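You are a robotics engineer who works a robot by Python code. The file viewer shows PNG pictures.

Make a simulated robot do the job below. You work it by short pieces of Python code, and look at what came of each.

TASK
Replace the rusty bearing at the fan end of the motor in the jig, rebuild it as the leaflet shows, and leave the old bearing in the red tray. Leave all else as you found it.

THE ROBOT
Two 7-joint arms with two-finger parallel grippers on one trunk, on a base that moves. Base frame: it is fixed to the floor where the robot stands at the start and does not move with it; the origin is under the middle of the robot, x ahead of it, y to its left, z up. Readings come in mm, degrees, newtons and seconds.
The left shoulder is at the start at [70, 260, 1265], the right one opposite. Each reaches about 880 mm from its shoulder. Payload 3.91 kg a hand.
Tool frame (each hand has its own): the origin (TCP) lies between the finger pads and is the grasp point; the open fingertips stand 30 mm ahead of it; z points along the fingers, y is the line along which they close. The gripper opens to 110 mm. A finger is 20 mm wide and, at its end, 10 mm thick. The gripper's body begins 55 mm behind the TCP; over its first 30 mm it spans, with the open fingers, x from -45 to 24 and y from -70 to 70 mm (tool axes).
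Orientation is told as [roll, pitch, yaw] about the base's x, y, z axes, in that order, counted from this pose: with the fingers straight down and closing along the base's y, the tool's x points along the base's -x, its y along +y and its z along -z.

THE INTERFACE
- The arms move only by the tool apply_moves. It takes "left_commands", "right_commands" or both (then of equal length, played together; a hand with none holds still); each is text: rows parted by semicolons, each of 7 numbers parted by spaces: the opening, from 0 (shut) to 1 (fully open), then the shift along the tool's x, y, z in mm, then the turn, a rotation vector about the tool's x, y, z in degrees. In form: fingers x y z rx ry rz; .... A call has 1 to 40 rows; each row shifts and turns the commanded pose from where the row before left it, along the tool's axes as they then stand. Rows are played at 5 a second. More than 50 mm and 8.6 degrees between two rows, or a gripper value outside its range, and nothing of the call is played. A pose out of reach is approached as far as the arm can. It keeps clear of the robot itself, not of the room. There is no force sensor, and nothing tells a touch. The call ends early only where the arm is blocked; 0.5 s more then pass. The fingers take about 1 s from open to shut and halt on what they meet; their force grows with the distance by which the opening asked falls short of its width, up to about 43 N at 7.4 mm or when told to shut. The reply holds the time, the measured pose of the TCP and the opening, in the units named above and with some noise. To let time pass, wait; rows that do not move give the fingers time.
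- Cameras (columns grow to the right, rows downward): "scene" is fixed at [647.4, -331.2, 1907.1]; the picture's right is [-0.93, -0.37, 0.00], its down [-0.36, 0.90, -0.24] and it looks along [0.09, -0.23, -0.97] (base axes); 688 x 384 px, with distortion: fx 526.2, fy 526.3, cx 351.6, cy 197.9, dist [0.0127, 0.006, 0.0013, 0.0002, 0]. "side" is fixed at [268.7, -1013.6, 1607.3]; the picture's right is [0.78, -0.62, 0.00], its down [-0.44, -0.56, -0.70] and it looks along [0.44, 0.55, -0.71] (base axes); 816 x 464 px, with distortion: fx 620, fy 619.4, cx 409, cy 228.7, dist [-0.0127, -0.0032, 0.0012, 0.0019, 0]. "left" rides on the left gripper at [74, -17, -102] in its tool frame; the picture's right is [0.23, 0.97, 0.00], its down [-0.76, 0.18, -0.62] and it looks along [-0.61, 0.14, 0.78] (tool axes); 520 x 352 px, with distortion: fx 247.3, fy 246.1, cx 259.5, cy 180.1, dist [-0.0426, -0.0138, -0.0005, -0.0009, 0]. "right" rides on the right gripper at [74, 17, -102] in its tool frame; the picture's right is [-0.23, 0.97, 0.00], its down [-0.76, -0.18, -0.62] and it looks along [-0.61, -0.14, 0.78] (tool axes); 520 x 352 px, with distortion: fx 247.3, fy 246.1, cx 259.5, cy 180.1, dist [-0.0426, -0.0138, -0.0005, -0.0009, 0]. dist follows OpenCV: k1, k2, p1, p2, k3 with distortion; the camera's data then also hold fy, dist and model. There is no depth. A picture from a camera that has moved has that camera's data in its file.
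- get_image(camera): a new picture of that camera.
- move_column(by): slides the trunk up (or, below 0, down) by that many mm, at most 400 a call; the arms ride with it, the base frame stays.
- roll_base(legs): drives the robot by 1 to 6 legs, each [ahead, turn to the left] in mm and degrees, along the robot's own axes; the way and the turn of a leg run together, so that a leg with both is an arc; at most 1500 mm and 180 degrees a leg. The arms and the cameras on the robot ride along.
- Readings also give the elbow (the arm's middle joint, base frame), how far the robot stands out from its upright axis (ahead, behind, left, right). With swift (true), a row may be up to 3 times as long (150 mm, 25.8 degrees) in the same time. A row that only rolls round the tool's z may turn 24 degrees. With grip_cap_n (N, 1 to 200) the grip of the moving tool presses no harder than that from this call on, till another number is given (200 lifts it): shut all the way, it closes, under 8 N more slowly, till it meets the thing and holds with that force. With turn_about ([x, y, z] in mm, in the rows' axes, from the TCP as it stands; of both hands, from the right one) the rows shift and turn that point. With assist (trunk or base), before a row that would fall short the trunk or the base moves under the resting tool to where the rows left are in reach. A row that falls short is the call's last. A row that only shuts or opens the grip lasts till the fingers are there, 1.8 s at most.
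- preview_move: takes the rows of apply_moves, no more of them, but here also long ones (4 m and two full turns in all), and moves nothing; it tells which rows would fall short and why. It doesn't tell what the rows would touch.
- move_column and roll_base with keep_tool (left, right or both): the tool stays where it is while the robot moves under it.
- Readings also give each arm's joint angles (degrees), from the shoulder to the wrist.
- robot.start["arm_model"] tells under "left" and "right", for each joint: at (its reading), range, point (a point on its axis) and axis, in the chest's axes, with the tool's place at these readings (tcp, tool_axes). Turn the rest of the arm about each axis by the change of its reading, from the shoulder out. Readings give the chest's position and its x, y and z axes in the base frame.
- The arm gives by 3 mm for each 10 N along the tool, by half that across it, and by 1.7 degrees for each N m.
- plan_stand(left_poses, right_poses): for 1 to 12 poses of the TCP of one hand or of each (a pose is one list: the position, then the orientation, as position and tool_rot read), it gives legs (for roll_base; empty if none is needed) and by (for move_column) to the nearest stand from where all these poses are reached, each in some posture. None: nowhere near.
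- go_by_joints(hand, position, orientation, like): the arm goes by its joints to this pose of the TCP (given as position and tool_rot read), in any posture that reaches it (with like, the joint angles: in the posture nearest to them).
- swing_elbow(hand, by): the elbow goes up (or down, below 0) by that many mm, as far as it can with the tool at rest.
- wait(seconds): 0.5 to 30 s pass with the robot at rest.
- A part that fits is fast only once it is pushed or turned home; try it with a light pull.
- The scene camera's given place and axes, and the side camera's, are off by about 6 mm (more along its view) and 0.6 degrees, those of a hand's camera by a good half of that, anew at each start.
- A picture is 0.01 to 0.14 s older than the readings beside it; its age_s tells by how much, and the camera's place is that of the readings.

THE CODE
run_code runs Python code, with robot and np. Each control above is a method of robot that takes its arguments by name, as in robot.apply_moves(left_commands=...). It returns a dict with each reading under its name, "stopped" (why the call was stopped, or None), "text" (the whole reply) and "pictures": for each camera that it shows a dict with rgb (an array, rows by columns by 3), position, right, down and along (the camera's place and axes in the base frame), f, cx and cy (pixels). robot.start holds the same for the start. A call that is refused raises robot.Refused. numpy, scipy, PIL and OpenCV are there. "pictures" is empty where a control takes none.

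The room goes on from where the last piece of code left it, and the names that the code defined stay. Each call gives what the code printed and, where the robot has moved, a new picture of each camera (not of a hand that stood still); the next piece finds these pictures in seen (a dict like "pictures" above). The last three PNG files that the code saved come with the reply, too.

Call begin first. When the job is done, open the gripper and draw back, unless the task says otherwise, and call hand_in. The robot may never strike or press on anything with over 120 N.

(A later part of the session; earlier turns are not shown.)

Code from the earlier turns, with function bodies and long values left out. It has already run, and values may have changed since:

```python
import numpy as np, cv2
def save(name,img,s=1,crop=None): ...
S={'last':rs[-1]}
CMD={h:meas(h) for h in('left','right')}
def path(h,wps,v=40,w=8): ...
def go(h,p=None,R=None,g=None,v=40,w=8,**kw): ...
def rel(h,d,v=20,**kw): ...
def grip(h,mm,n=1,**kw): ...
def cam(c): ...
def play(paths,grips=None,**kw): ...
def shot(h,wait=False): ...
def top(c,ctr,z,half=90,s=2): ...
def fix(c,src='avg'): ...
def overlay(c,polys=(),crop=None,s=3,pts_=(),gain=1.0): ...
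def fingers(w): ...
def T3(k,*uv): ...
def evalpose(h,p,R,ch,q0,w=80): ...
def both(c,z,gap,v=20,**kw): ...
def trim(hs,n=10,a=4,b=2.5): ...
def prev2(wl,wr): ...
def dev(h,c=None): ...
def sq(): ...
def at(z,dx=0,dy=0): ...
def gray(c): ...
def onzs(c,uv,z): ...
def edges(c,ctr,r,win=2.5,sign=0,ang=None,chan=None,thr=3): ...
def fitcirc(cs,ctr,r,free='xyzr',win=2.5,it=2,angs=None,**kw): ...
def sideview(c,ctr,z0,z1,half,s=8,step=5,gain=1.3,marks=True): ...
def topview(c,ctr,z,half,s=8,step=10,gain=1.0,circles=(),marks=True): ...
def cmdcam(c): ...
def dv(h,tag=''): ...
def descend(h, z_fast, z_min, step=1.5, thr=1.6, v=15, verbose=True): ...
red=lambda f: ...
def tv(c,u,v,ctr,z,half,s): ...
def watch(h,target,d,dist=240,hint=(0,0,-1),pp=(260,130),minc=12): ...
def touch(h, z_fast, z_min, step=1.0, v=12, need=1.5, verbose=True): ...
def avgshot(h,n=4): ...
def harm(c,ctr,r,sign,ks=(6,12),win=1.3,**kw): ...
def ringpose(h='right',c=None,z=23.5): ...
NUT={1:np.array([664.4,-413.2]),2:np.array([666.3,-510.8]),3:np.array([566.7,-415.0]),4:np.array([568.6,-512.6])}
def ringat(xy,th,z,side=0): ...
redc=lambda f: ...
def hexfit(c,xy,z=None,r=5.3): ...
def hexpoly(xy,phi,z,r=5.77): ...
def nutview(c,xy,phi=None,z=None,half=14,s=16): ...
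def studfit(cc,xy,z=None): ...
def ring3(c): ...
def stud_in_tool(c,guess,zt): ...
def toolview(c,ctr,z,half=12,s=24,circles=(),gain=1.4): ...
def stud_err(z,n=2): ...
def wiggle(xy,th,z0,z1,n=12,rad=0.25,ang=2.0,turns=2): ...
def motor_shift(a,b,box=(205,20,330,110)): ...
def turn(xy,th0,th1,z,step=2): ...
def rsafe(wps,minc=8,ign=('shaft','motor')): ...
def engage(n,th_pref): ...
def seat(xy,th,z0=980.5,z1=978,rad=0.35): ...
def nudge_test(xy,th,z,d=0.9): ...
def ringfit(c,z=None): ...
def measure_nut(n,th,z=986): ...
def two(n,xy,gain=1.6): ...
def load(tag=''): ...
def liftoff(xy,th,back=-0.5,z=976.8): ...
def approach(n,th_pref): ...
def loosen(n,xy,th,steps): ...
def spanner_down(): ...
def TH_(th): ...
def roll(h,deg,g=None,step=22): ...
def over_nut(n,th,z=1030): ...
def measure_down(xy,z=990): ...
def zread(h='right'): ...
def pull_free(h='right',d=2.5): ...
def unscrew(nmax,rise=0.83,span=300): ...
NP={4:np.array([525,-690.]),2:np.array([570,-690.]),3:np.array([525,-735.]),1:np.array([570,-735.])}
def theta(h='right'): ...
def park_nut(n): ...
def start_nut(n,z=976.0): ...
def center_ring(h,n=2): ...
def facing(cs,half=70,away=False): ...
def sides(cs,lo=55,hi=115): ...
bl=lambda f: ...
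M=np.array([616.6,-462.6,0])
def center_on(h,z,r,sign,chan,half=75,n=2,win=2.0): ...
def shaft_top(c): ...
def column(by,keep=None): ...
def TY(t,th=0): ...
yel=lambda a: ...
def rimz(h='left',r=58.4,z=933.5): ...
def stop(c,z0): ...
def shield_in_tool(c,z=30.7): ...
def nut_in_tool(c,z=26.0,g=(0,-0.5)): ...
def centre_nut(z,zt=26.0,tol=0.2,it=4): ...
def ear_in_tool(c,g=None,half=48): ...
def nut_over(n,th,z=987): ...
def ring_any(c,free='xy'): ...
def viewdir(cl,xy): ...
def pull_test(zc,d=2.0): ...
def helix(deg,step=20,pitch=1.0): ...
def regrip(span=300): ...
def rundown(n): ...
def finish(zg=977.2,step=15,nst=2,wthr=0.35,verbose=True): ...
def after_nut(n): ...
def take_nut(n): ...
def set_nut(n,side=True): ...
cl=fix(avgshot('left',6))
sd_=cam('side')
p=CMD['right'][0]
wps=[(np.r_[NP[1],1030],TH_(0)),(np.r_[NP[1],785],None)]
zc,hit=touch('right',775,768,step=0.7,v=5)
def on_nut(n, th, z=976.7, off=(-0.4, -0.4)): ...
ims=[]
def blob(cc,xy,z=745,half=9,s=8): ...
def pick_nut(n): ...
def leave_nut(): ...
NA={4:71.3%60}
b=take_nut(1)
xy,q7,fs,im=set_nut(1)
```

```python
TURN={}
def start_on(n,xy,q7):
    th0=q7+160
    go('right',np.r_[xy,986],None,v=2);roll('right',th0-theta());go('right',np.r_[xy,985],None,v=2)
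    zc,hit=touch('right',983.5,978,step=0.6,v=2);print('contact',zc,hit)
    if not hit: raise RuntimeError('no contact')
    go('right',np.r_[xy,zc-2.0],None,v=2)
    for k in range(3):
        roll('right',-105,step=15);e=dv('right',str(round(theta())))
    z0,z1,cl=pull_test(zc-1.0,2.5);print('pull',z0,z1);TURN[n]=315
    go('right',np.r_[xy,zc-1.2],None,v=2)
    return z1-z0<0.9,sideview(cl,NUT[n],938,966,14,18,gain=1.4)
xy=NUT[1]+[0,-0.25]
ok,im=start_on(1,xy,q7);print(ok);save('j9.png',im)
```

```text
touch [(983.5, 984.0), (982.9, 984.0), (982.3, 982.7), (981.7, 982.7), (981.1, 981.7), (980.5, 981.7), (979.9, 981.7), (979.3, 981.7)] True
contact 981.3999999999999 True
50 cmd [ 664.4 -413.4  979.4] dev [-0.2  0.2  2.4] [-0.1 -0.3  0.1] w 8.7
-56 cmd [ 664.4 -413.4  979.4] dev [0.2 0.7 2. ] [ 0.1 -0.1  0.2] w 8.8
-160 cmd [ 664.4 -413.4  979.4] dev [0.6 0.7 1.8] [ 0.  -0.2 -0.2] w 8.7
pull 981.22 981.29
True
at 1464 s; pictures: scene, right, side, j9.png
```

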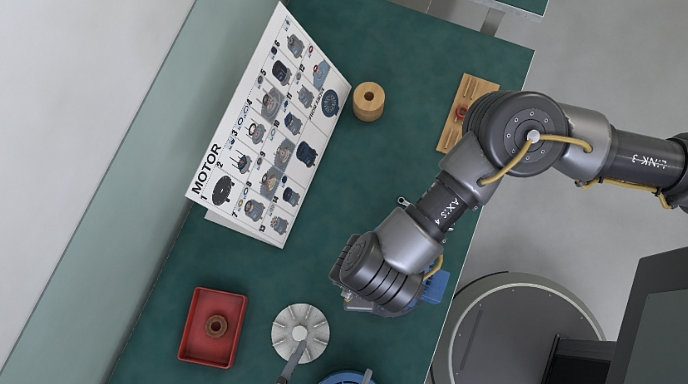

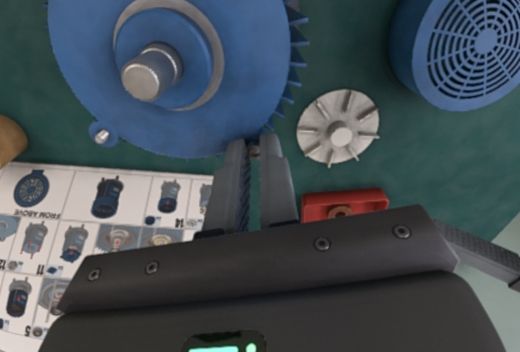

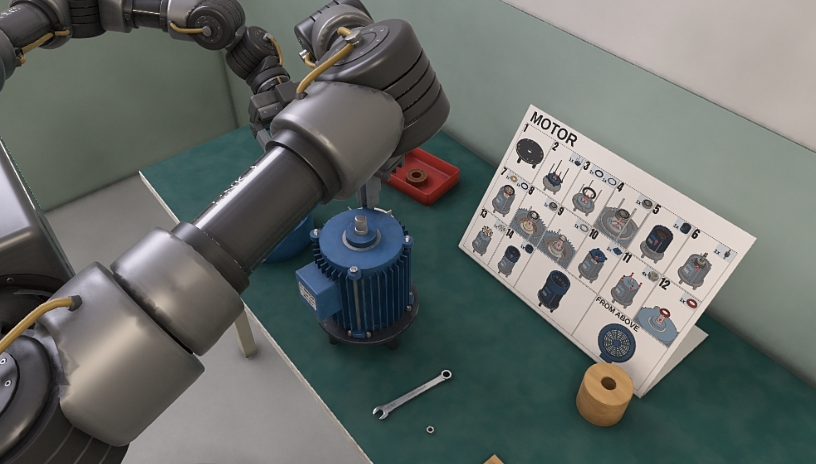

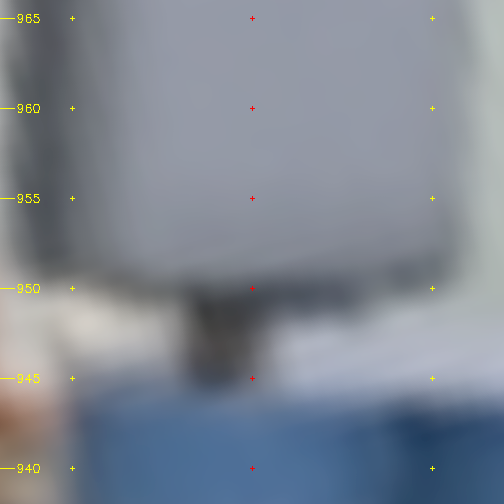

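```python
def run_to(n,extra=180):
    hit=rundown(4);TURN[n]+=1200
    if hit: raise RuntimeError('early seat')
    grip('right',17,1);roll('right',180);p=CMD['right'][0].copy();p[2]=977.0;go('right',p,None,v=2);grip('right',0,1);w0=S['last']['right_width']
    for k in range(extra//30):
        helix(-30);TURN[n]+=30;w=S['last']['right_width']
        if w-w0>0.35: print('seated early',w0,w);break
    NA[n]=theta()%60;print('nut',n,'turned',TURN[n],'phi',NA[n])
    im=sideview(fix(avgshot('left',3)),M,925,960,85,9);leave_nut();return im
im0=run_to(1)
b=take_nut(2)
print(watch('left',np.r_[NUT[2],953],[-0.3,-1,-0.03],330))
xy,q7,fs,im=set_nut(2)
save('k1.png',np.hstack([cv2.resize(b,im.shape[1::-1]),im]));save('k2.png',im0)
```

```text
0 z 979.4 9.5 9.4 [-0.2  0.2 -0.2] [-0.2 -0.3 -0.5]
1 z 978.5 9.0 9.0 [ 0.5  0.8 -0.2] [-0.1 -0.4  0.1]
2 z 977.7 8.9 8.9 [-0.3  0.3 -0.7] [ 0.1 -0.2 -0.2]
3 z 976.9 9.1 9.1 [ 0.3  0.8 -1.9] [ 0.1 -0.1 -0.1]
nut 1 turned 1695 phi 19.5
nut 2 [ 569.4 -690.6] (array([ 569.49, -690.48]), np.float64(59.8), np.float64(5.45), np.float64(0.272))
  off [-1.89  0.18] 3.1 (0.1, 60)
  off [0.19 0.48] 3.07 (0.09, 60)
  off [0.21 0.47] 3.06 (0.09, 60)
final off [-0.34 -0.44]
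 cmd [ 568.  -691.6  772.2] dev [ 0.2  0.6 -2.3] [-0.   0.1  0.1] w 9.1
True
q7 -8.2 range -172.2 155.8
[(array([ 615.4 , -462.73,  945.1 ,   29.  ]), 0.1, 18), (array([ 615.27, -464.43,  945.1 ,   29.  ]), 0.13, 38)]
at 1536 s; pictures: scene, right, left, side, k1.png, k2.png
```

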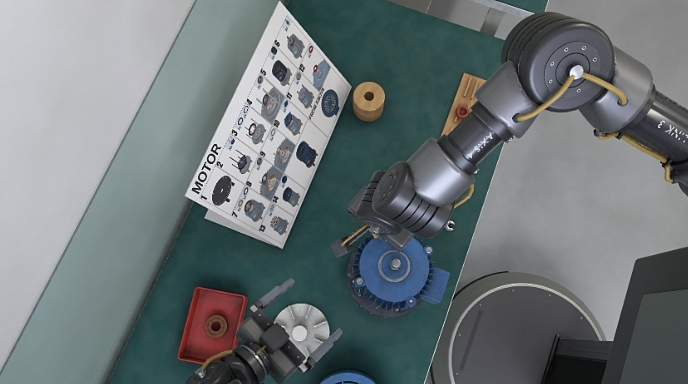

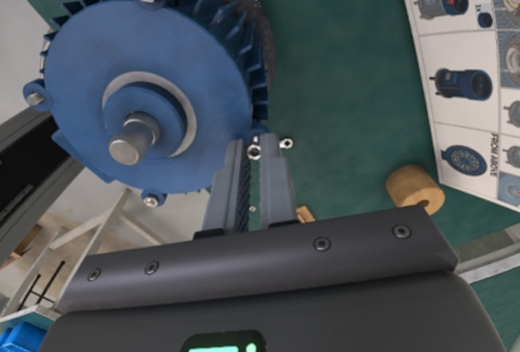

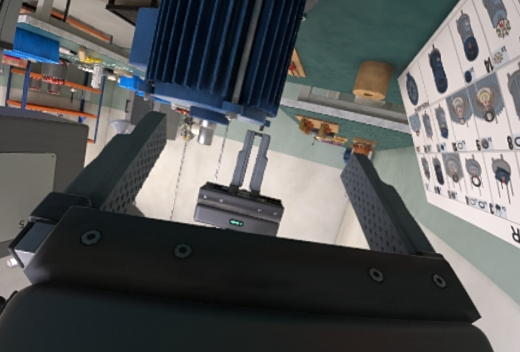

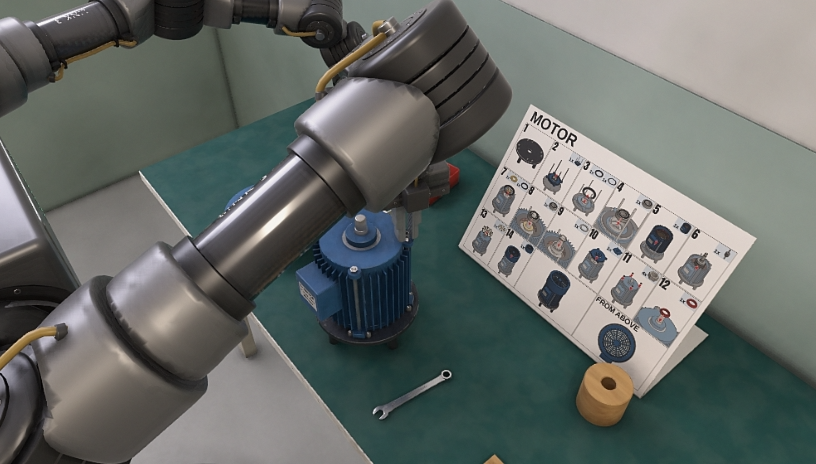

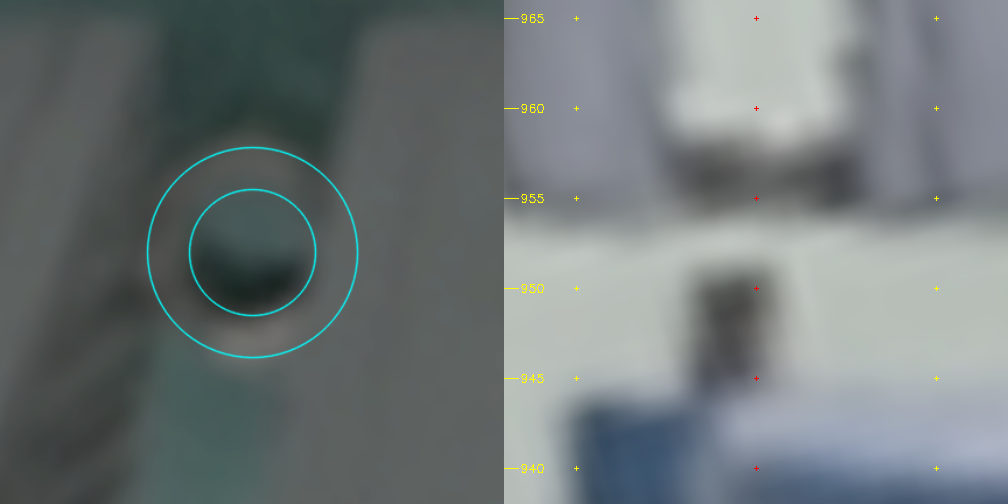

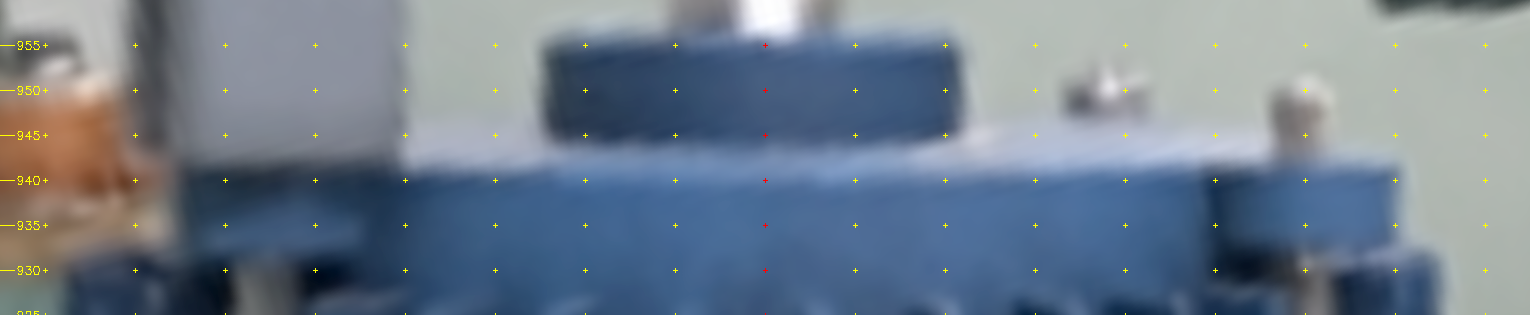

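```python
p=CMD['right'][0];go('right',np.r_[p[:2],1025],None,v=15);roll('right',-theta());trim('right',n=12)
def hover(n,off,z=987):
    xy=NUT[n]+off;go('right',np.r_[xy,z+6],None,v=12);go('right',np.r_[xy,z],None,v=3);return xy
def look_nut(n):
    thv=viewdir(fix(shot('left')),NUT[n]);roll('right',thv-theta())
    c=avgshot('right',3);f=ring_any(c),ring_any(c,'xyz');print(round(thv),f);dv('right')
    return sideview(fix(avgshot('left',6)),NUT[n],938,966,14,18,gain=1.4)
xy=hover(2,np.array([0,-0.2]));q7=S['last']['right_joint angles'][6];im=look_nut(2)
roll('right',135-theta());c=avgshot('right',3);print(ring_any(c),ring_any(c,'xyz'))
save('k3.png',im)
```

```text
trim right [-0.19  0.4  -1.75  0.11 -0.14  0.05] sd [0.48 0.58 0.48 0.16 0.11 0.1 ]
73 ((array([ 616.24, -463.4 ,  945.1 ,   29.  ]), 0.07, 38), (array([ 616.42, -463.36,  945.58,   29.  ]), 0.05, 38))
 cmd [ 666.3 -511.   987. ] dev [-0.3  0.2 -0.2] [-0.2 -0.  -0.1] w 9.1
(array([ 617.2 , -463.71,  945.1 ,   29.  ]), 0.03, 16) (array([ 617.58, -463.89,  941.92,   29.  ]), 0.04, 16)
at 1553 s; pictures: scene, right, side, k3.png
```

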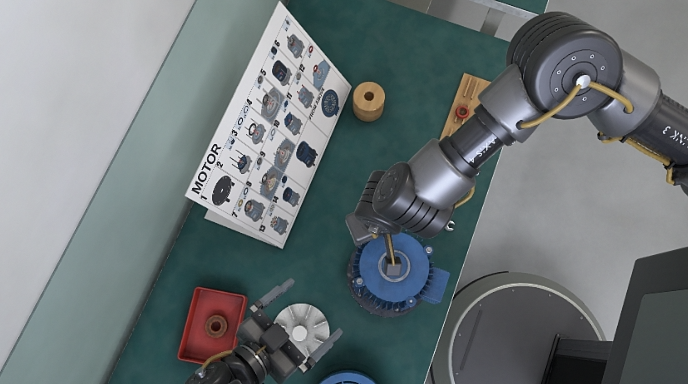

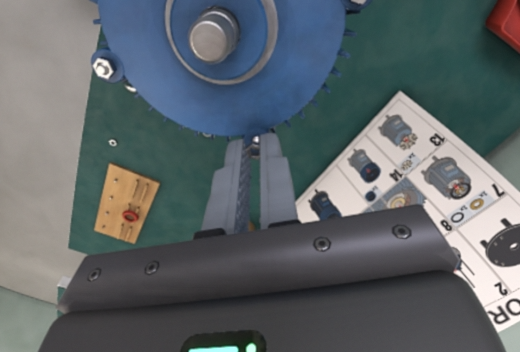

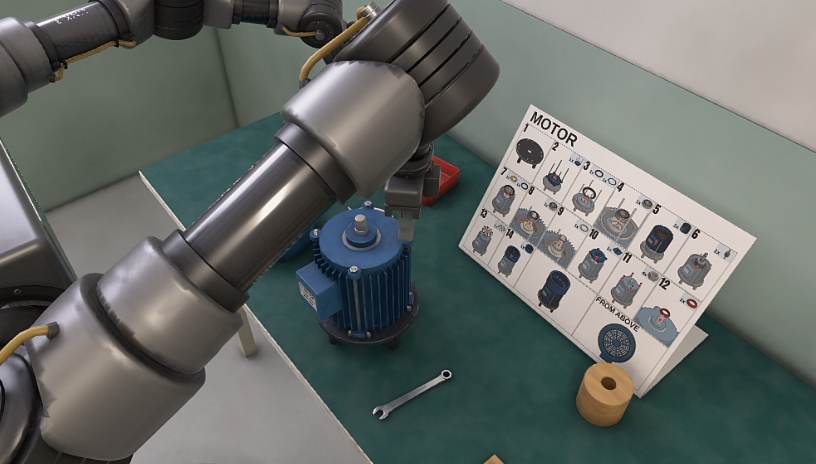

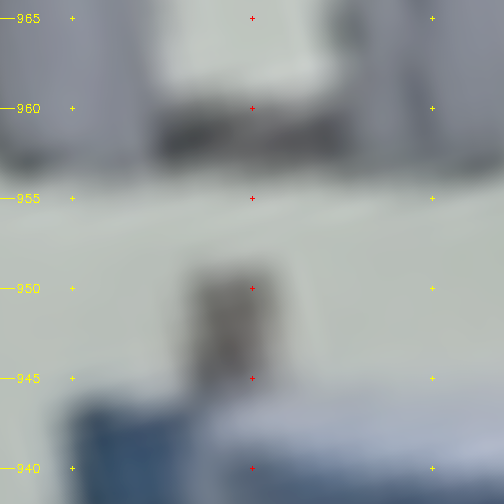

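```python
xy=np.array([667.3,-511.6])
ok,im=start_on(2,xy,q7);print(ok);save('k4.png',im)
```

```text
touch [(983.5, 982.8), (982.9, 982.9), (982.3, 982.2), (981.7, 982.2), (981.1, 980.8), (980.5, 980.6), (979.9, 980.0), (979.3, 980.0), (978.7, 980.0), (978.1, 980.0)] True
contact 980.1999999999998 True
47 cmd [ 667.3 -511.6  978.2] dev [-1.1 -0.7  1. ] [-0.1  0.2  0.1] w 9.1
-58 cmd [ 667.3 -511.6  978.2] dev [0.5 0.4 1.7] [-0.   0.2 -0.1] w 9.1
-163 cmd [ 667.3 -511.6  978.2] dev [0.6 0.6 0.3] [-0.1 -0.1 -0.2] w 9.1
pull 978.49 978.87
True
at 1568 s; pictures: scene, right, side, k4.png
```

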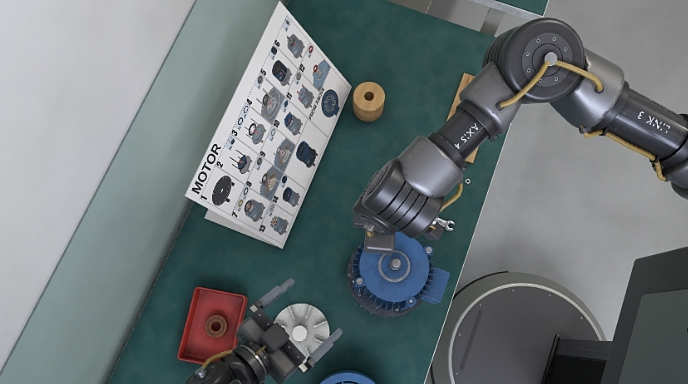

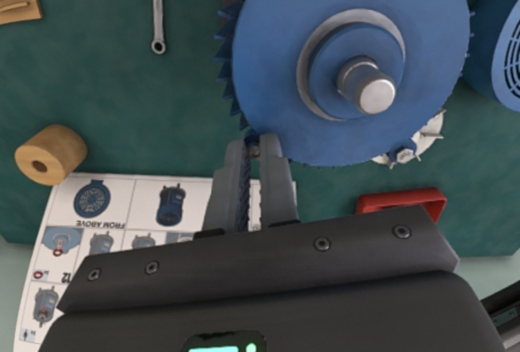

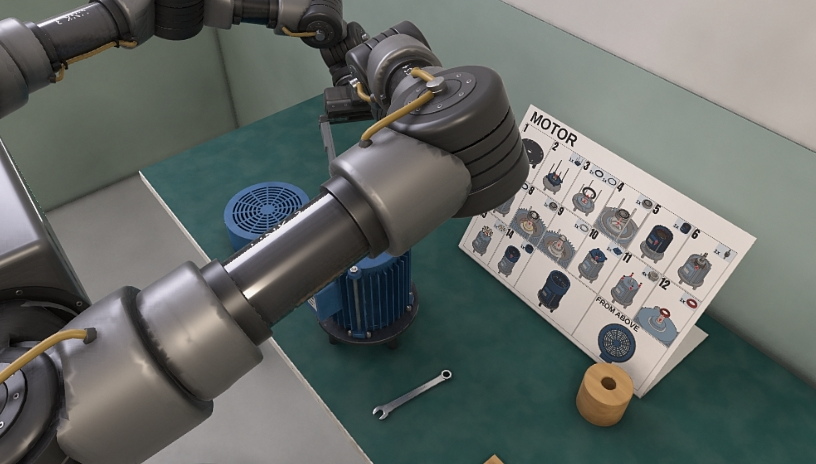

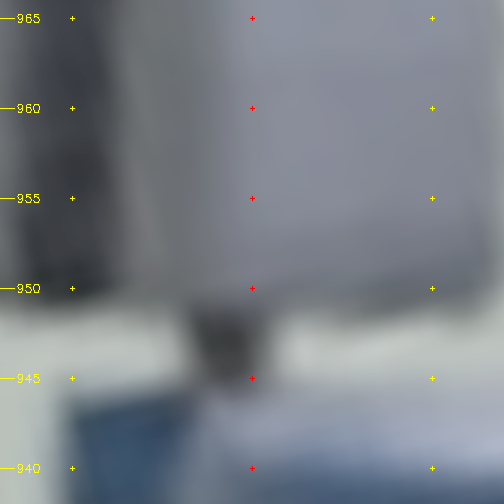

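```python
grip('right',17,1);go('right',np.r_[xy,980.2],None,v=2)
im0=run_to(2)
go('right',np.r_[NP[3],1030],TH_(0),v=35);trim('right',n=8)
ZT=770.4
b=take_nut(3)
go('left',CMD['left'][0]+[-60,80,20],None,v=25)
print(watch('left',np.r_[NUT[3],953],[0.05,-1,-0.03],300))
xy=nut_over(3,0);q7=S['last']['right_joint angles'][6];c=avgshot('right',3);print(ring_any(c),ring_any(c,'xyz'))
im=look_nut(3)
save('k5.png',np.hstack([cv2.resize(b,im.shape[1::-1]),im]));save('k6.png',im0)
```

```text
0 z 979.4 9.0 8.9 [-0.1  1.3 -1.1] [-0.1 -0.2  0.2]
1 z 978.5 9.2 9.1 [-0.7  0.  -0.6] [-0.1  0.1 -0.2]
2 z 977.7 9.3 9.3 [-0.7  0.8 -1.4] [-0.2  0.2  0.1]
3 z 976.9 9.0 9.0 [-1.2  1.1 -1.8] [-0.1  0.1 -0.3]
nut 2 turned 1695 phi 17.0
trim right [ 0.24 -0.71 -1.4   0.04  0.08  0.11] sd [0.62 0.74 0.5  0.17 0.11 0.09]
nut 3 [ 523.5 -734.8] (array([ 523.59, -734.76]), np.float64(59.3), np.float64(5.38), np.float64(0.274))
  off [0.18 0.27] 3.06 (0.1, 60)
final off [0.14 0.23]
 cmd [ 523.6 -734.8  771.4] dev [ 0.2  1.1 -0.4] [-0.2  0.  -0.1] w 9.1
True
q7 15.0 range -149.0 179.0
(array([ 615.9 , -463.95,  945.1 ,   29.  ]), 0.05, 20) (array([ 615.99, -463.96,  945.76,   29.  ]), 0.05, 20)
93 ((array([ 616.5 , -464.85,  945.1 ,   29.  ]), 0.13, 38), (array([ 616.41, -464.5 ,  945.67,   29.  ]), 0.1, 38))
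 cmd [ 566. -416.  987.] dev [ 0.7  0.8 -1.3] [-0.2 -0.2 -0. ] w 9.1
at 1646 s; pictures: scene, right, left, side, k5.png, k6.png
```

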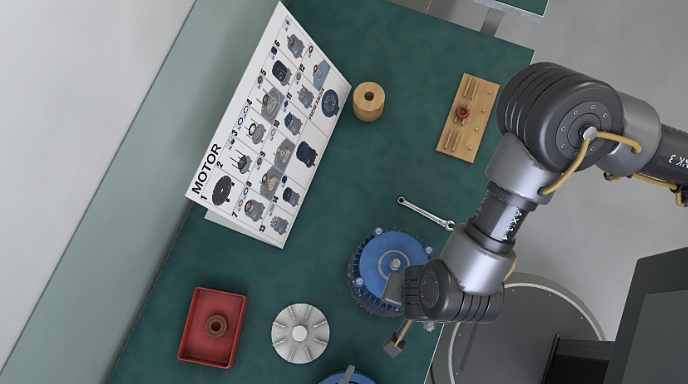

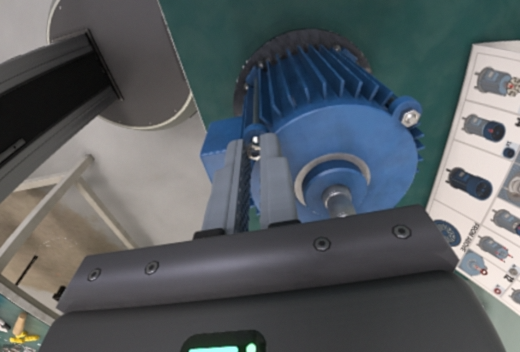

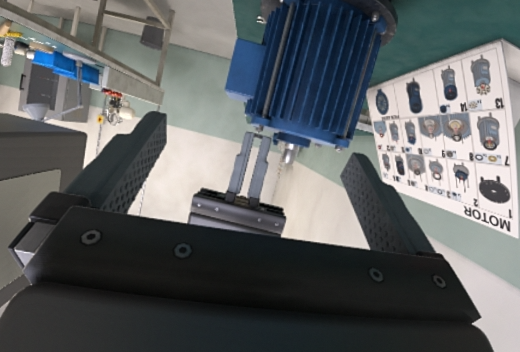

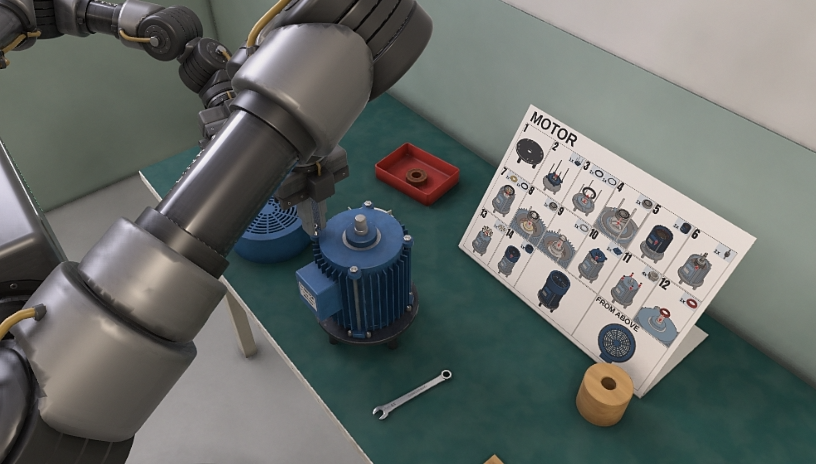

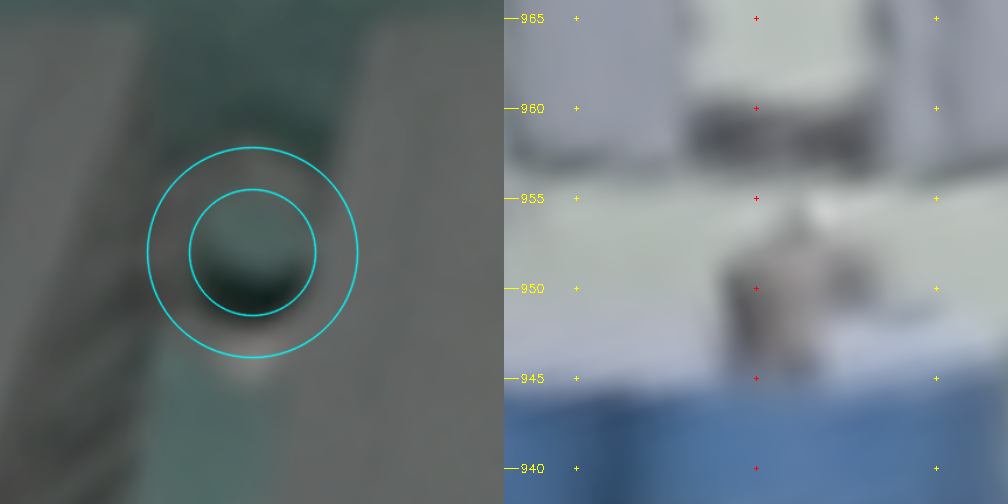

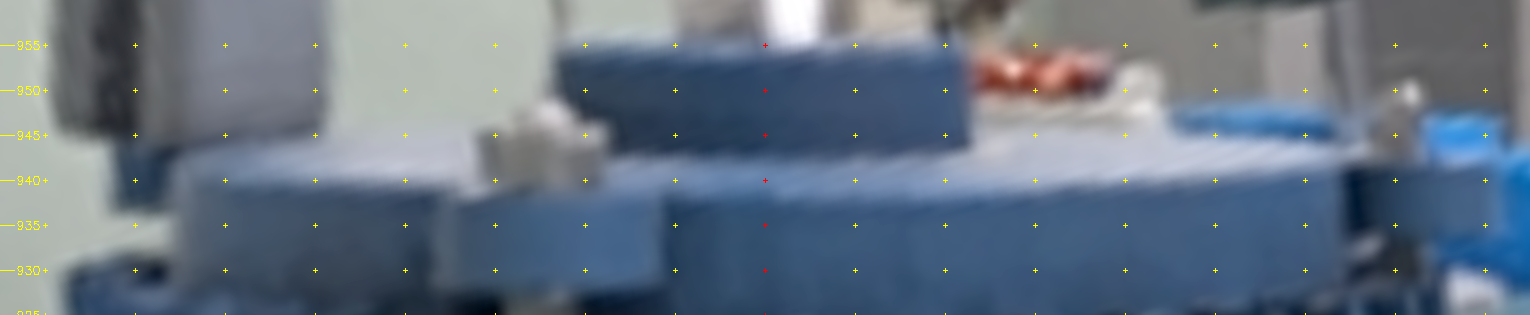

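```python
xy=np.array([566.2,-416.0])
ok,im=start_on(3,xy,q7);print(ok);save('k7.png',im)
```

```text
touch [(983.5, 983.4), (982.9, 981.4), (982.3, 981.5), (981.7, 980.5), (981.1, 980.5), (980.5, 980.2), (979.9, 980.2)] True
contact 981.9999999999999 True
71 cmd [ 566.2 -416.   980. ] dev [ 0.6  1.  -0.5] [-0.2 -0.2 -0. ] w 9.1
-34 cmd [ 566.2 -416.   980. ] dev [ 0.5  1.5 -1. ] [-0.1  0.1  0.2] w 9.1
-139 cmd [ 566.2 -416.   980. ] dev [ 1.   1.3 -0.2] [-0.1 -0.2 -0.3] w 9.1
pull 979.79 979.51
True
at 1660 s; pictures: scene, right, side, k7.png
```

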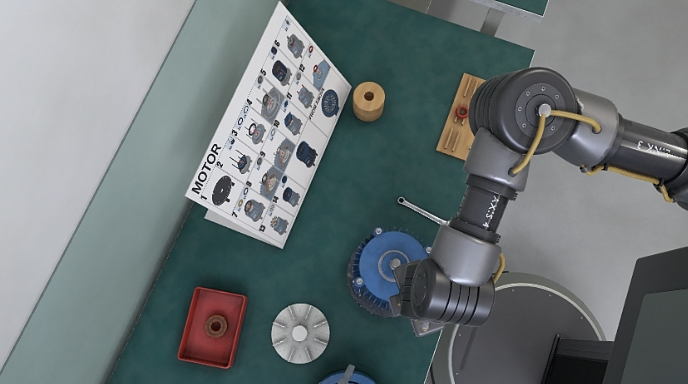

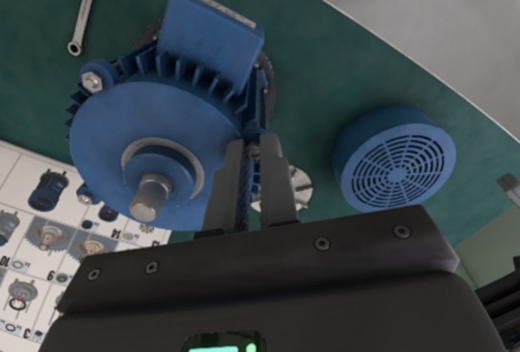

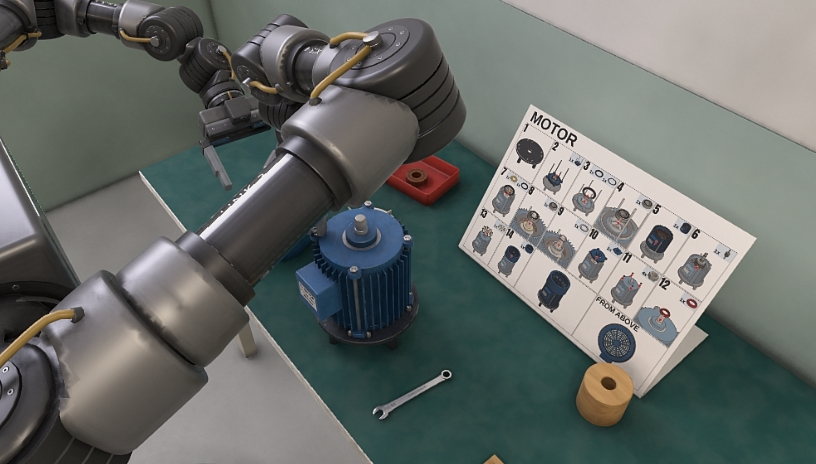

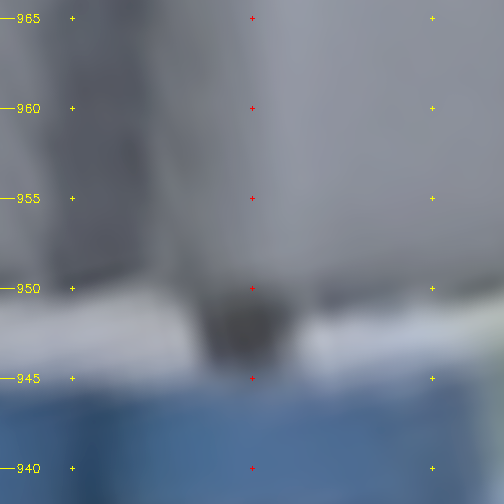

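```python
grip('right',17,1);go('right',np.r_[xy,980.5],None,v=2)
def run_to(n,extra=180):
    hit=rundown(4);TURN[n]+=1200
    if hit: raise RuntimeError('early seat')
    grip('right',17,1);roll('right',300);p=CMD['right'][0].copy();p[2]=977.8;go('right',p,None,v=2);grip('right',0,1);w0=S['last']['right_width']
    for k in range(extra//30):
        helix(-30);TURN[n]+=30;w=S['last']['right_width']
        if w-w0>0.35: print('seated early',w0,w);break
    NA[n]=theta()%60;print('nut',n,'turned',TURN[n],'phi',NA[n])
    im=sideview(fix(avgshot('left',3)),M,925,960,85,9);leave_nut();return im
im0=run_to(3,240);TURN[4]=1779
go('right',np.r_[M[:2],1040],None,v=25);trim('right',n=10)
save('k8.png',im0);print(NA,TURN)
```

```text
0 z 979.7 8.9 8.8 [ 0.1  0.8 -0.5] [-0.4 -0.  -0.1]
1 z 978.8 9.0 8.9 [ 1.1  0.8 -2.2] [-0.2  0.1  0.1]
2 z 978.0 8.9 8.9 [-0.3  0.7 -2. ] [-0.2 -0.  -0.2]
3 z 977.2 8.8 8.8 [ 0.1  1.2 -1.6] [-0.3 -0.1 -0.1]
nut 3 turned 1755 phi 40.50000000000004
trim right [ 0.12  1.47 -2.53 -0.07 -0.05  0.12] sd [0.45 0.72 0.6  0.15 0.1  0.16]
{4: 11.299999999999997, 1: np.float64(19.5), 2: np.float64(17.0), 3: np.float64(40.50000000000004)} {1: 1695, 2: 1695, 3: 1755, 4: 1779}
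at 1719 s; pictures: scene, right, side, k8.png
```

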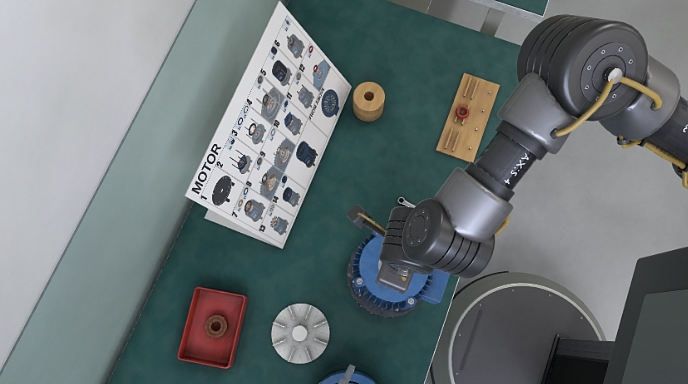

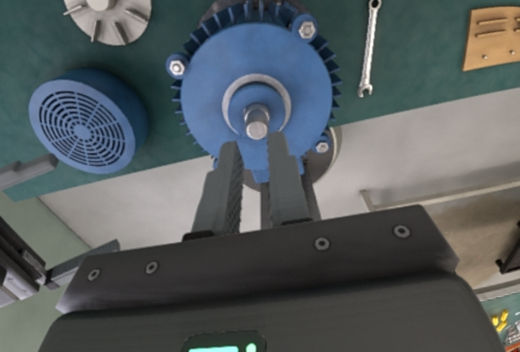

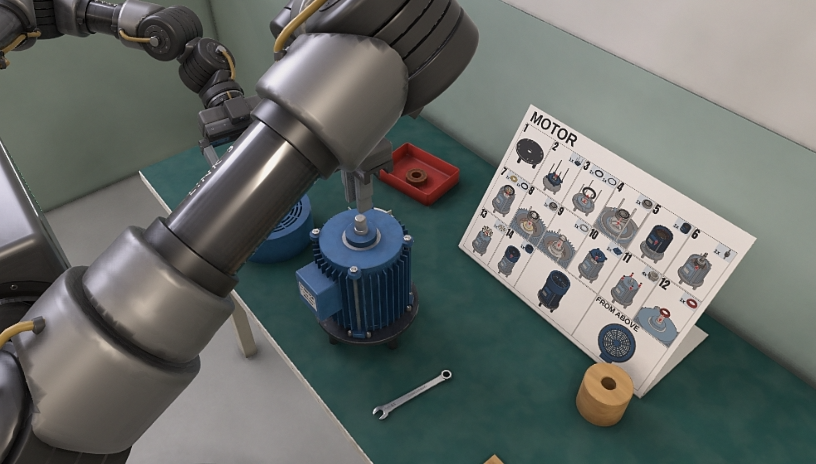

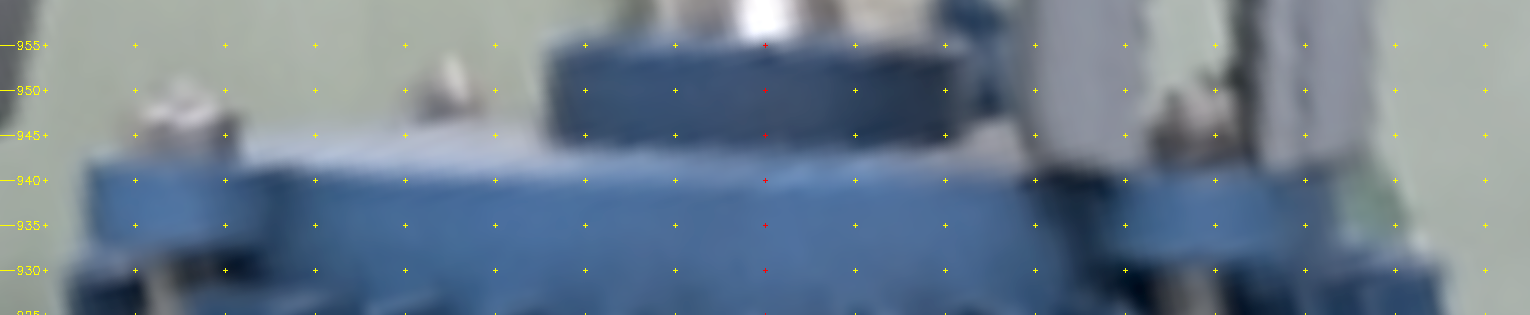

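```python
def nut_angle(n):
    p0=CMD['right'][0].copy();p0[2]=max(p0[2],1030);go('right',p0,None,v=25)
    hx,cc=measure_down(NUT[n]);p=CMD['right'][0].copy();p[2]=1030;go('right',p,None,v=25)
    if not(5.1<hx[2]<5.7 and hx[3]>0.15): print('doubtful fit',hx)
    return hx,nutview(cc,hx[0],hx[1],half=12,s=14)
OFF={4:(-0.4,-0.4),1:(0,0),2:(0.6,-0.5),3:(-0.2,0)}
def finger_tight(n,phi,maxdeg=240,step=10):
    th=90+(phi-90)%60
    on_nut(n,th,z=976.8,off=OFF[n]);w0=S['last']['right_width'];log=[]
    for k in range(maxdeg//step):
        helix(-step);w=S['last']['right_width'];log.append(w)
        if w-w0>0.3: break
    print('nut',n,'w0',w0,log,'hand turned',step*len(log))
    leave_nut();hx,im=nut_angle(n)
    d=step*len(log);dn=d+((phi-hx[1]-d+30)%60-30);TURN[n]+=dn;NA[n]=hx[1];print('   phi',hx[1],'nut turned',round(dn),'total',round(TURN[n]))
    return im
ims=[]
for n in (2,3):
    hx,im=nut_angle(n);print(n,hx,NA[n]);ims.append(finger_tight(n,hx[1]))
    ims2=sideview(fix(avgshot('left',3)),M,925,960,85,9);save('l%d.png'%n,ims2)
save('l0.png',np.hstack(ims))
```

```text
2 (array([ 667.16, -509.95]), np.float64(17.5), np.float64(5.4), np.float64(0.271)) 17.0
 cmd [ 666.9 -511.3  976.8] dev [-0.5  0.7  0.7] [ 0.1 -0.1  0.1] w 9.1
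nut 2 w0 9.1 [9.0, 9.0, 9.1, 9.0, 9.0, 9.0, 9.0, 9.0, 9.0, 9.0, 9.1, 9.1, 9.1, 9.1, 9.1, 9.1, 9.1, 9.2, 9.2, 9.2, 9.6] hand turned 210
   phi 1.4 nut turned 196 total 1891
3 (array([ 566.09, -414.2 ]), np.float64(39.0), np.float64(5.29), np.float64(0.276)) 40.50000000000004
 cmd [ 566.5 -415.   976.8] dev [ 0.6 -0.7  0.9] [-0.2 -0.1  0.1] w 9.1
nut 3 w0 9.1 [9.0, 9.1, 9.1, 9.1, 9.1, 9.1, 9.1, 9.2, 9.2, 9.5] hand turned 100
   phi 9.4 nut turned 90 total 1845
at 1774 s; pictures: scene, right, side, l2.png, l3.png, l0.png
```

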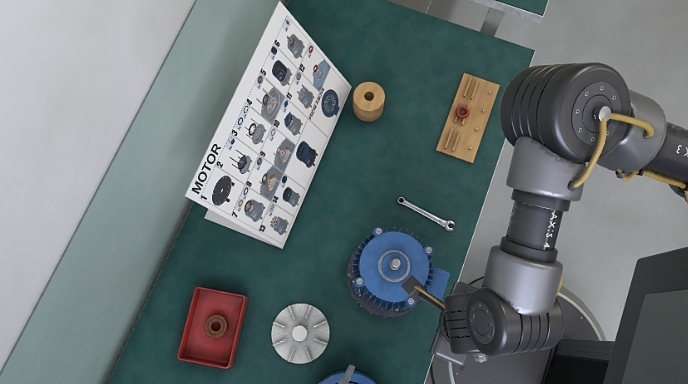

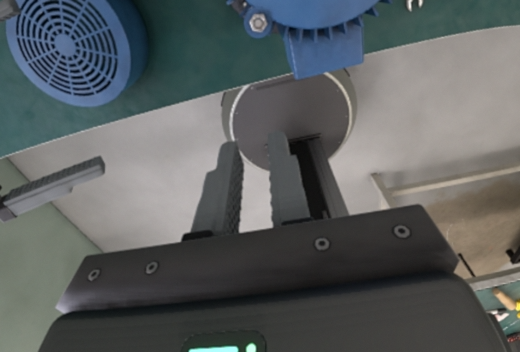

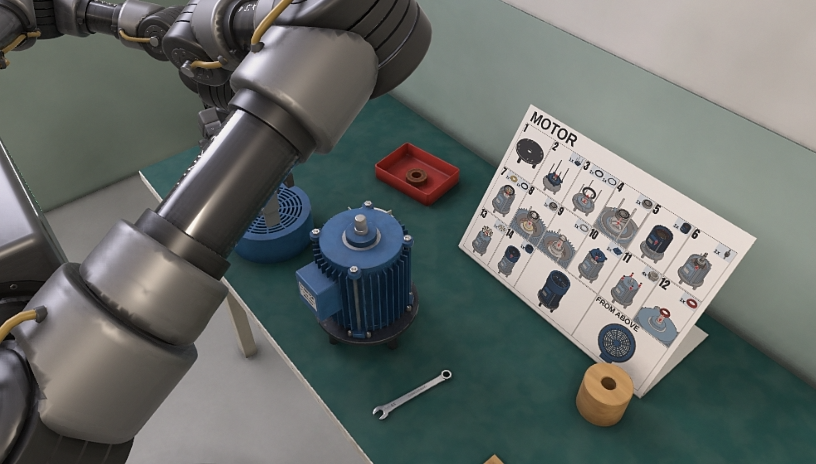

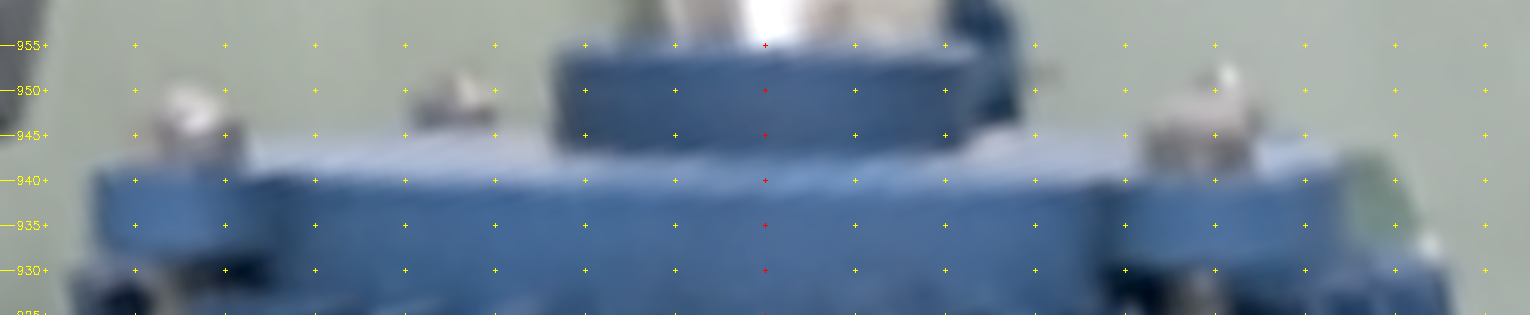

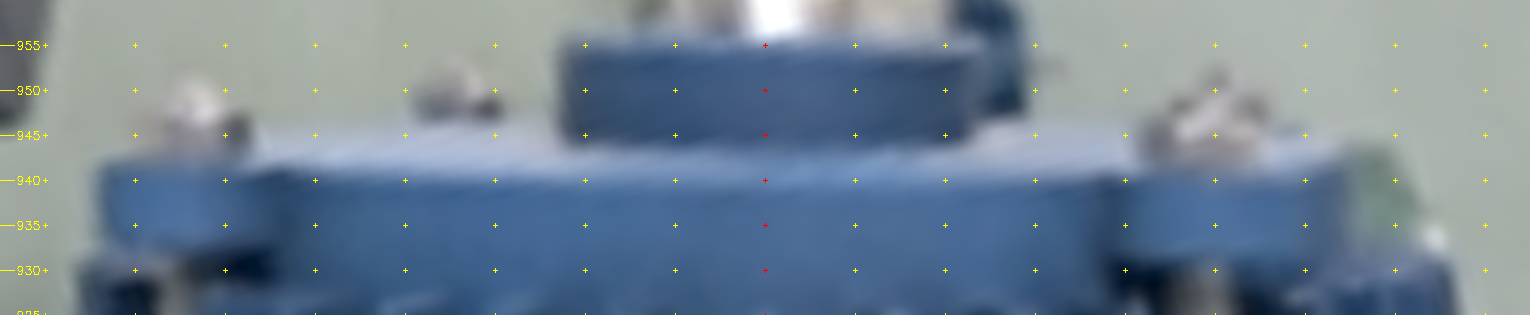

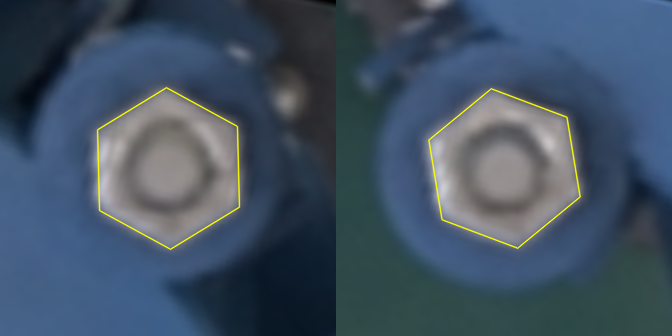

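```python
ims=[]
for n in (1,4):
    hx,im=nut_angle(n);print(n,hx,NA[n]);ims.append(finger_tight(n,hx[1]))
save('l4.png',sideview(fix(avgshot('left',3)),M,925,960,85,9))
save('l5.png',np.hstack(ims));print(NA,TURN)
```

```text
1 (array([ 664.35, -412.48]), np.float64(19.0), np.float64(5.33), np.float64(0.255)) 19.5
 cmd [ 664.4 -413.2  976.8] dev [-1.9 -0.5  5.2] [-0.1 -0.1 -0.2] w 0.0
Traceback (most recent call last):
  File "code155", line 3, in <module>
    hx,im=nut_angle(n);print(n,hx,NA[n]);ims.append(finger_tight(n,hx[1]))
                                                    ~~~~~~~~~~~~^^^^^^^^^
  File "code154", line 9, in finger_tight
    on_nut(n,th,z=976.8,off=OFF[n]);w0=S['last']['right_width'];log=[]
    ~~~~~~^^^^^^^^^^^^^^^^^^^^^^^^^
  File "code145", line 10, in on_nut
    if not 8.3<w<9.7: raise RuntimeError('width %s'%w)
                      ^^^^^^^^^^^^^^^^^^^^^^^^^^^^^^^^
RuntimeError: width 0.0
at 1784 s; pictures: scene, right, side
```

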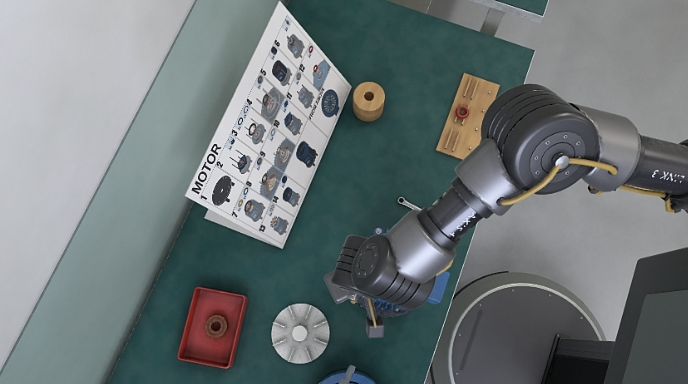

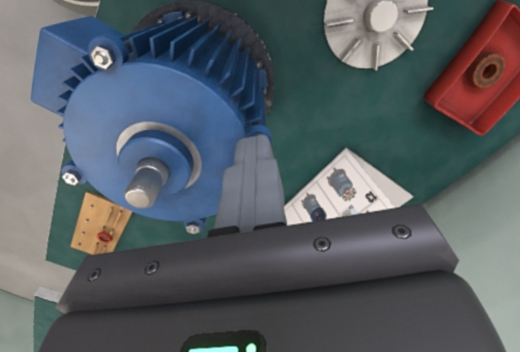

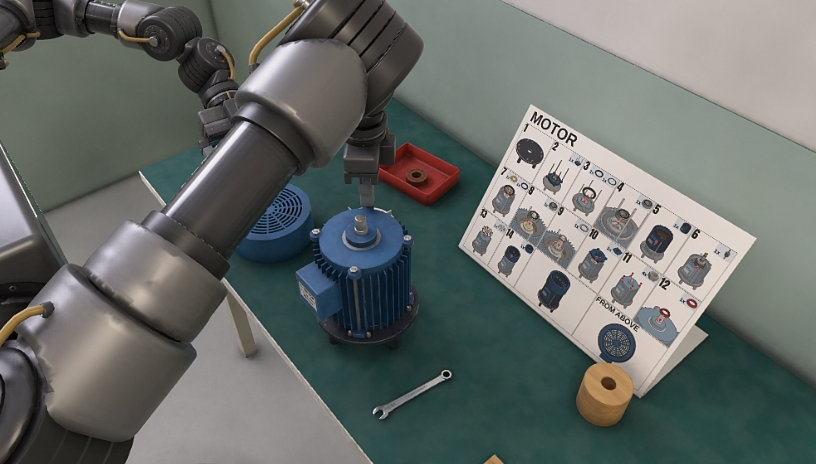

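```python
print(S['last']['text'])
rel('right',[0,0,6],v=3);dv('right','up6');grip('right',18,2);rel('right',[0,0,42],v=15);dv('right','free')
roll('right',-theta());trim('right',n=10)
```

```text
time_s: 1783.9
left_position: [563.2, -241.2, 980.4]
left_tool_rot: [-6.5, -62.0, -87.4]
left_width: 110.1
left_joint angles: [74.7, 62.2, -88.9, 114.4, -33.6, 30.2, 58.8]
left_elbow: [386.0, 139.8, 1159.0]
right_position: [662.8, -413.9, 981.6]
right_tool_rot: [0.0, -0.2, -41.2]
right_width: 0.0
right_joint angles: [114.1, -11.2, -127.3, 78.9, -52.3, 30.7, -136.4]
right_elbow: [533.1, -600.6, 1345.9]
right joints allow a turn about the tool's z of: [320.0, -50.0]
trunk travel left (down, up): [-723.0, 217.0]
robot x, y, heading: [119.2, -438.9, 0.0]
stands out: [597.0, 284.0, 651.0, 327.0]
chest position: [121.2, -439.3, 1212.6]
chest axes: [[1.0, -0.001, 0.0007], [0.001, 1.0, 0.0], [-0.0007, 0.0, 1.0]]
up6 cmd [ 664.4 -413.2  982.8] dev [ 0.1 -1.7  1.6] [-0.1 -0.1 -0.1] w 0.0
free cmd [ 664.4 -413.2 1024.8] dev [-0.6 -1.4  2. ] [-0.1 -0.2 -0.2] w 17.7
trim right [ 0.11 -0.36  1.75  0.06 -0.08  0.02] sd [0.36 0.45 0.5  0.19 0.16 0.08]
at 1796 s; pictures: scene, right, side
```

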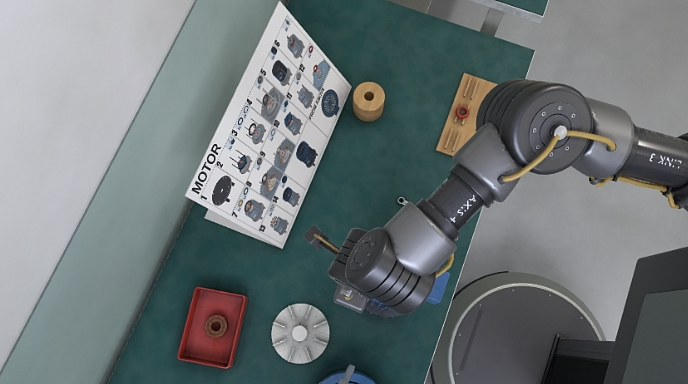

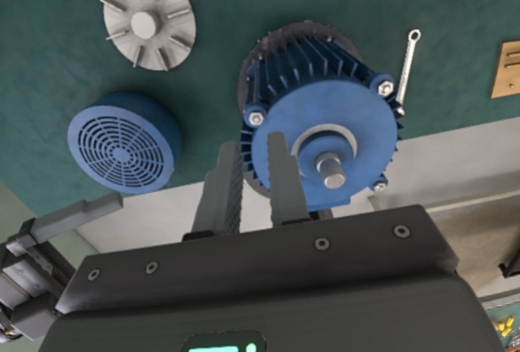

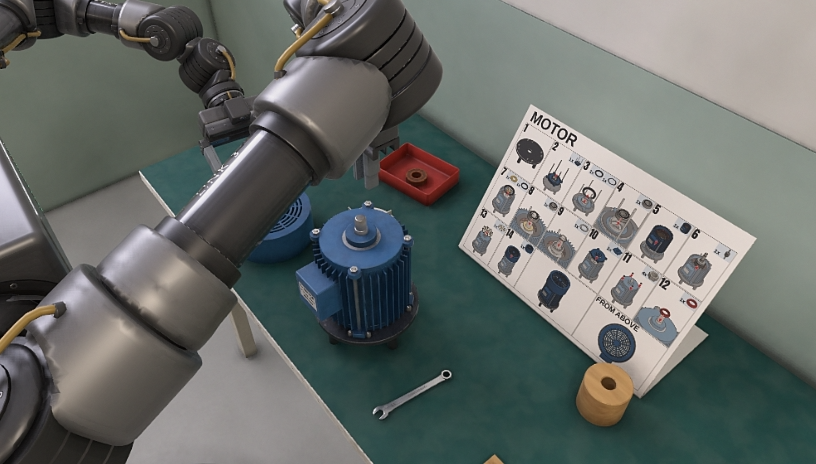

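```python
ims=[]
hx,im=nut_angle(1);print(1,hx,NA[1]);ims.append(finger_tight(1,hx[1]))
trim('right',n=8)
hx,im=nut_angle(4);print(4,hx,NA[4]);ims.append(finger_tight(4,hx[1]))
save('l4.png',sideview(fix(avgshot('left',3)),M,925,960,85,9))
save('l5.png',np.hstack(ims));print(NA,TURN)
```

```text
1 (array([ 664.29, -412.96]), np.float64(19.0), np.float64(5.42), np.float64(0.264)) 19.5
 cmd [ 664.4 -413.2  976.8] dev [1.5 0.3 0.2] [-0.1  0.1 -0.1] w 8.9
nut 1 w0 8.9 [8.8, 8.8, 8.8, 8.8, 8.8, 8.8, 8.8, 8.8, 8.8, 8.8, 8.9, 8.9, 8.9, 8.9, 8.9, 8.9, 8.9, 9.0, 9.0, 9.2, 9.8] hand turned 210
   phi 6.0 nut turned 193 total 1888
trim right [ 0.16  0.17  1.34 -0.05  0.05  0.06] sd [0.84 0.73 0.75 0.1  0.22 0.12]
4 (array([ 568.28, -512.  ]), np.float64(10.0), np.float64(5.35), np.float64(0.268)) 11.299999999999997
 cmd [ 568.2 -513.   976.8] dev [ 0.6 -0.2  0.2] [-0.  -0.1 -0. ] w 8.9
nut 4 w0 8.9 [8.9, 8.9, 8.9, 8.9, 8.9, 8.9, 8.9, 8.9, 9.0, 9.2, 9.2, 9.8] hand turned 120
   phi 27.9 nut turned 102 total 1881
{4: np.float64(27.9), 1: np.float64(6.0), 2: np.float64(1.4), 3: np.float64(9.4)} {1: np.float64(1888.0), 2: np.float64(1891.1), 3: np.float64(1844.6), 4: np.float64(1881.1)}
at 1857 s; pictures: scene, right, side, l4.png, l5.png
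```

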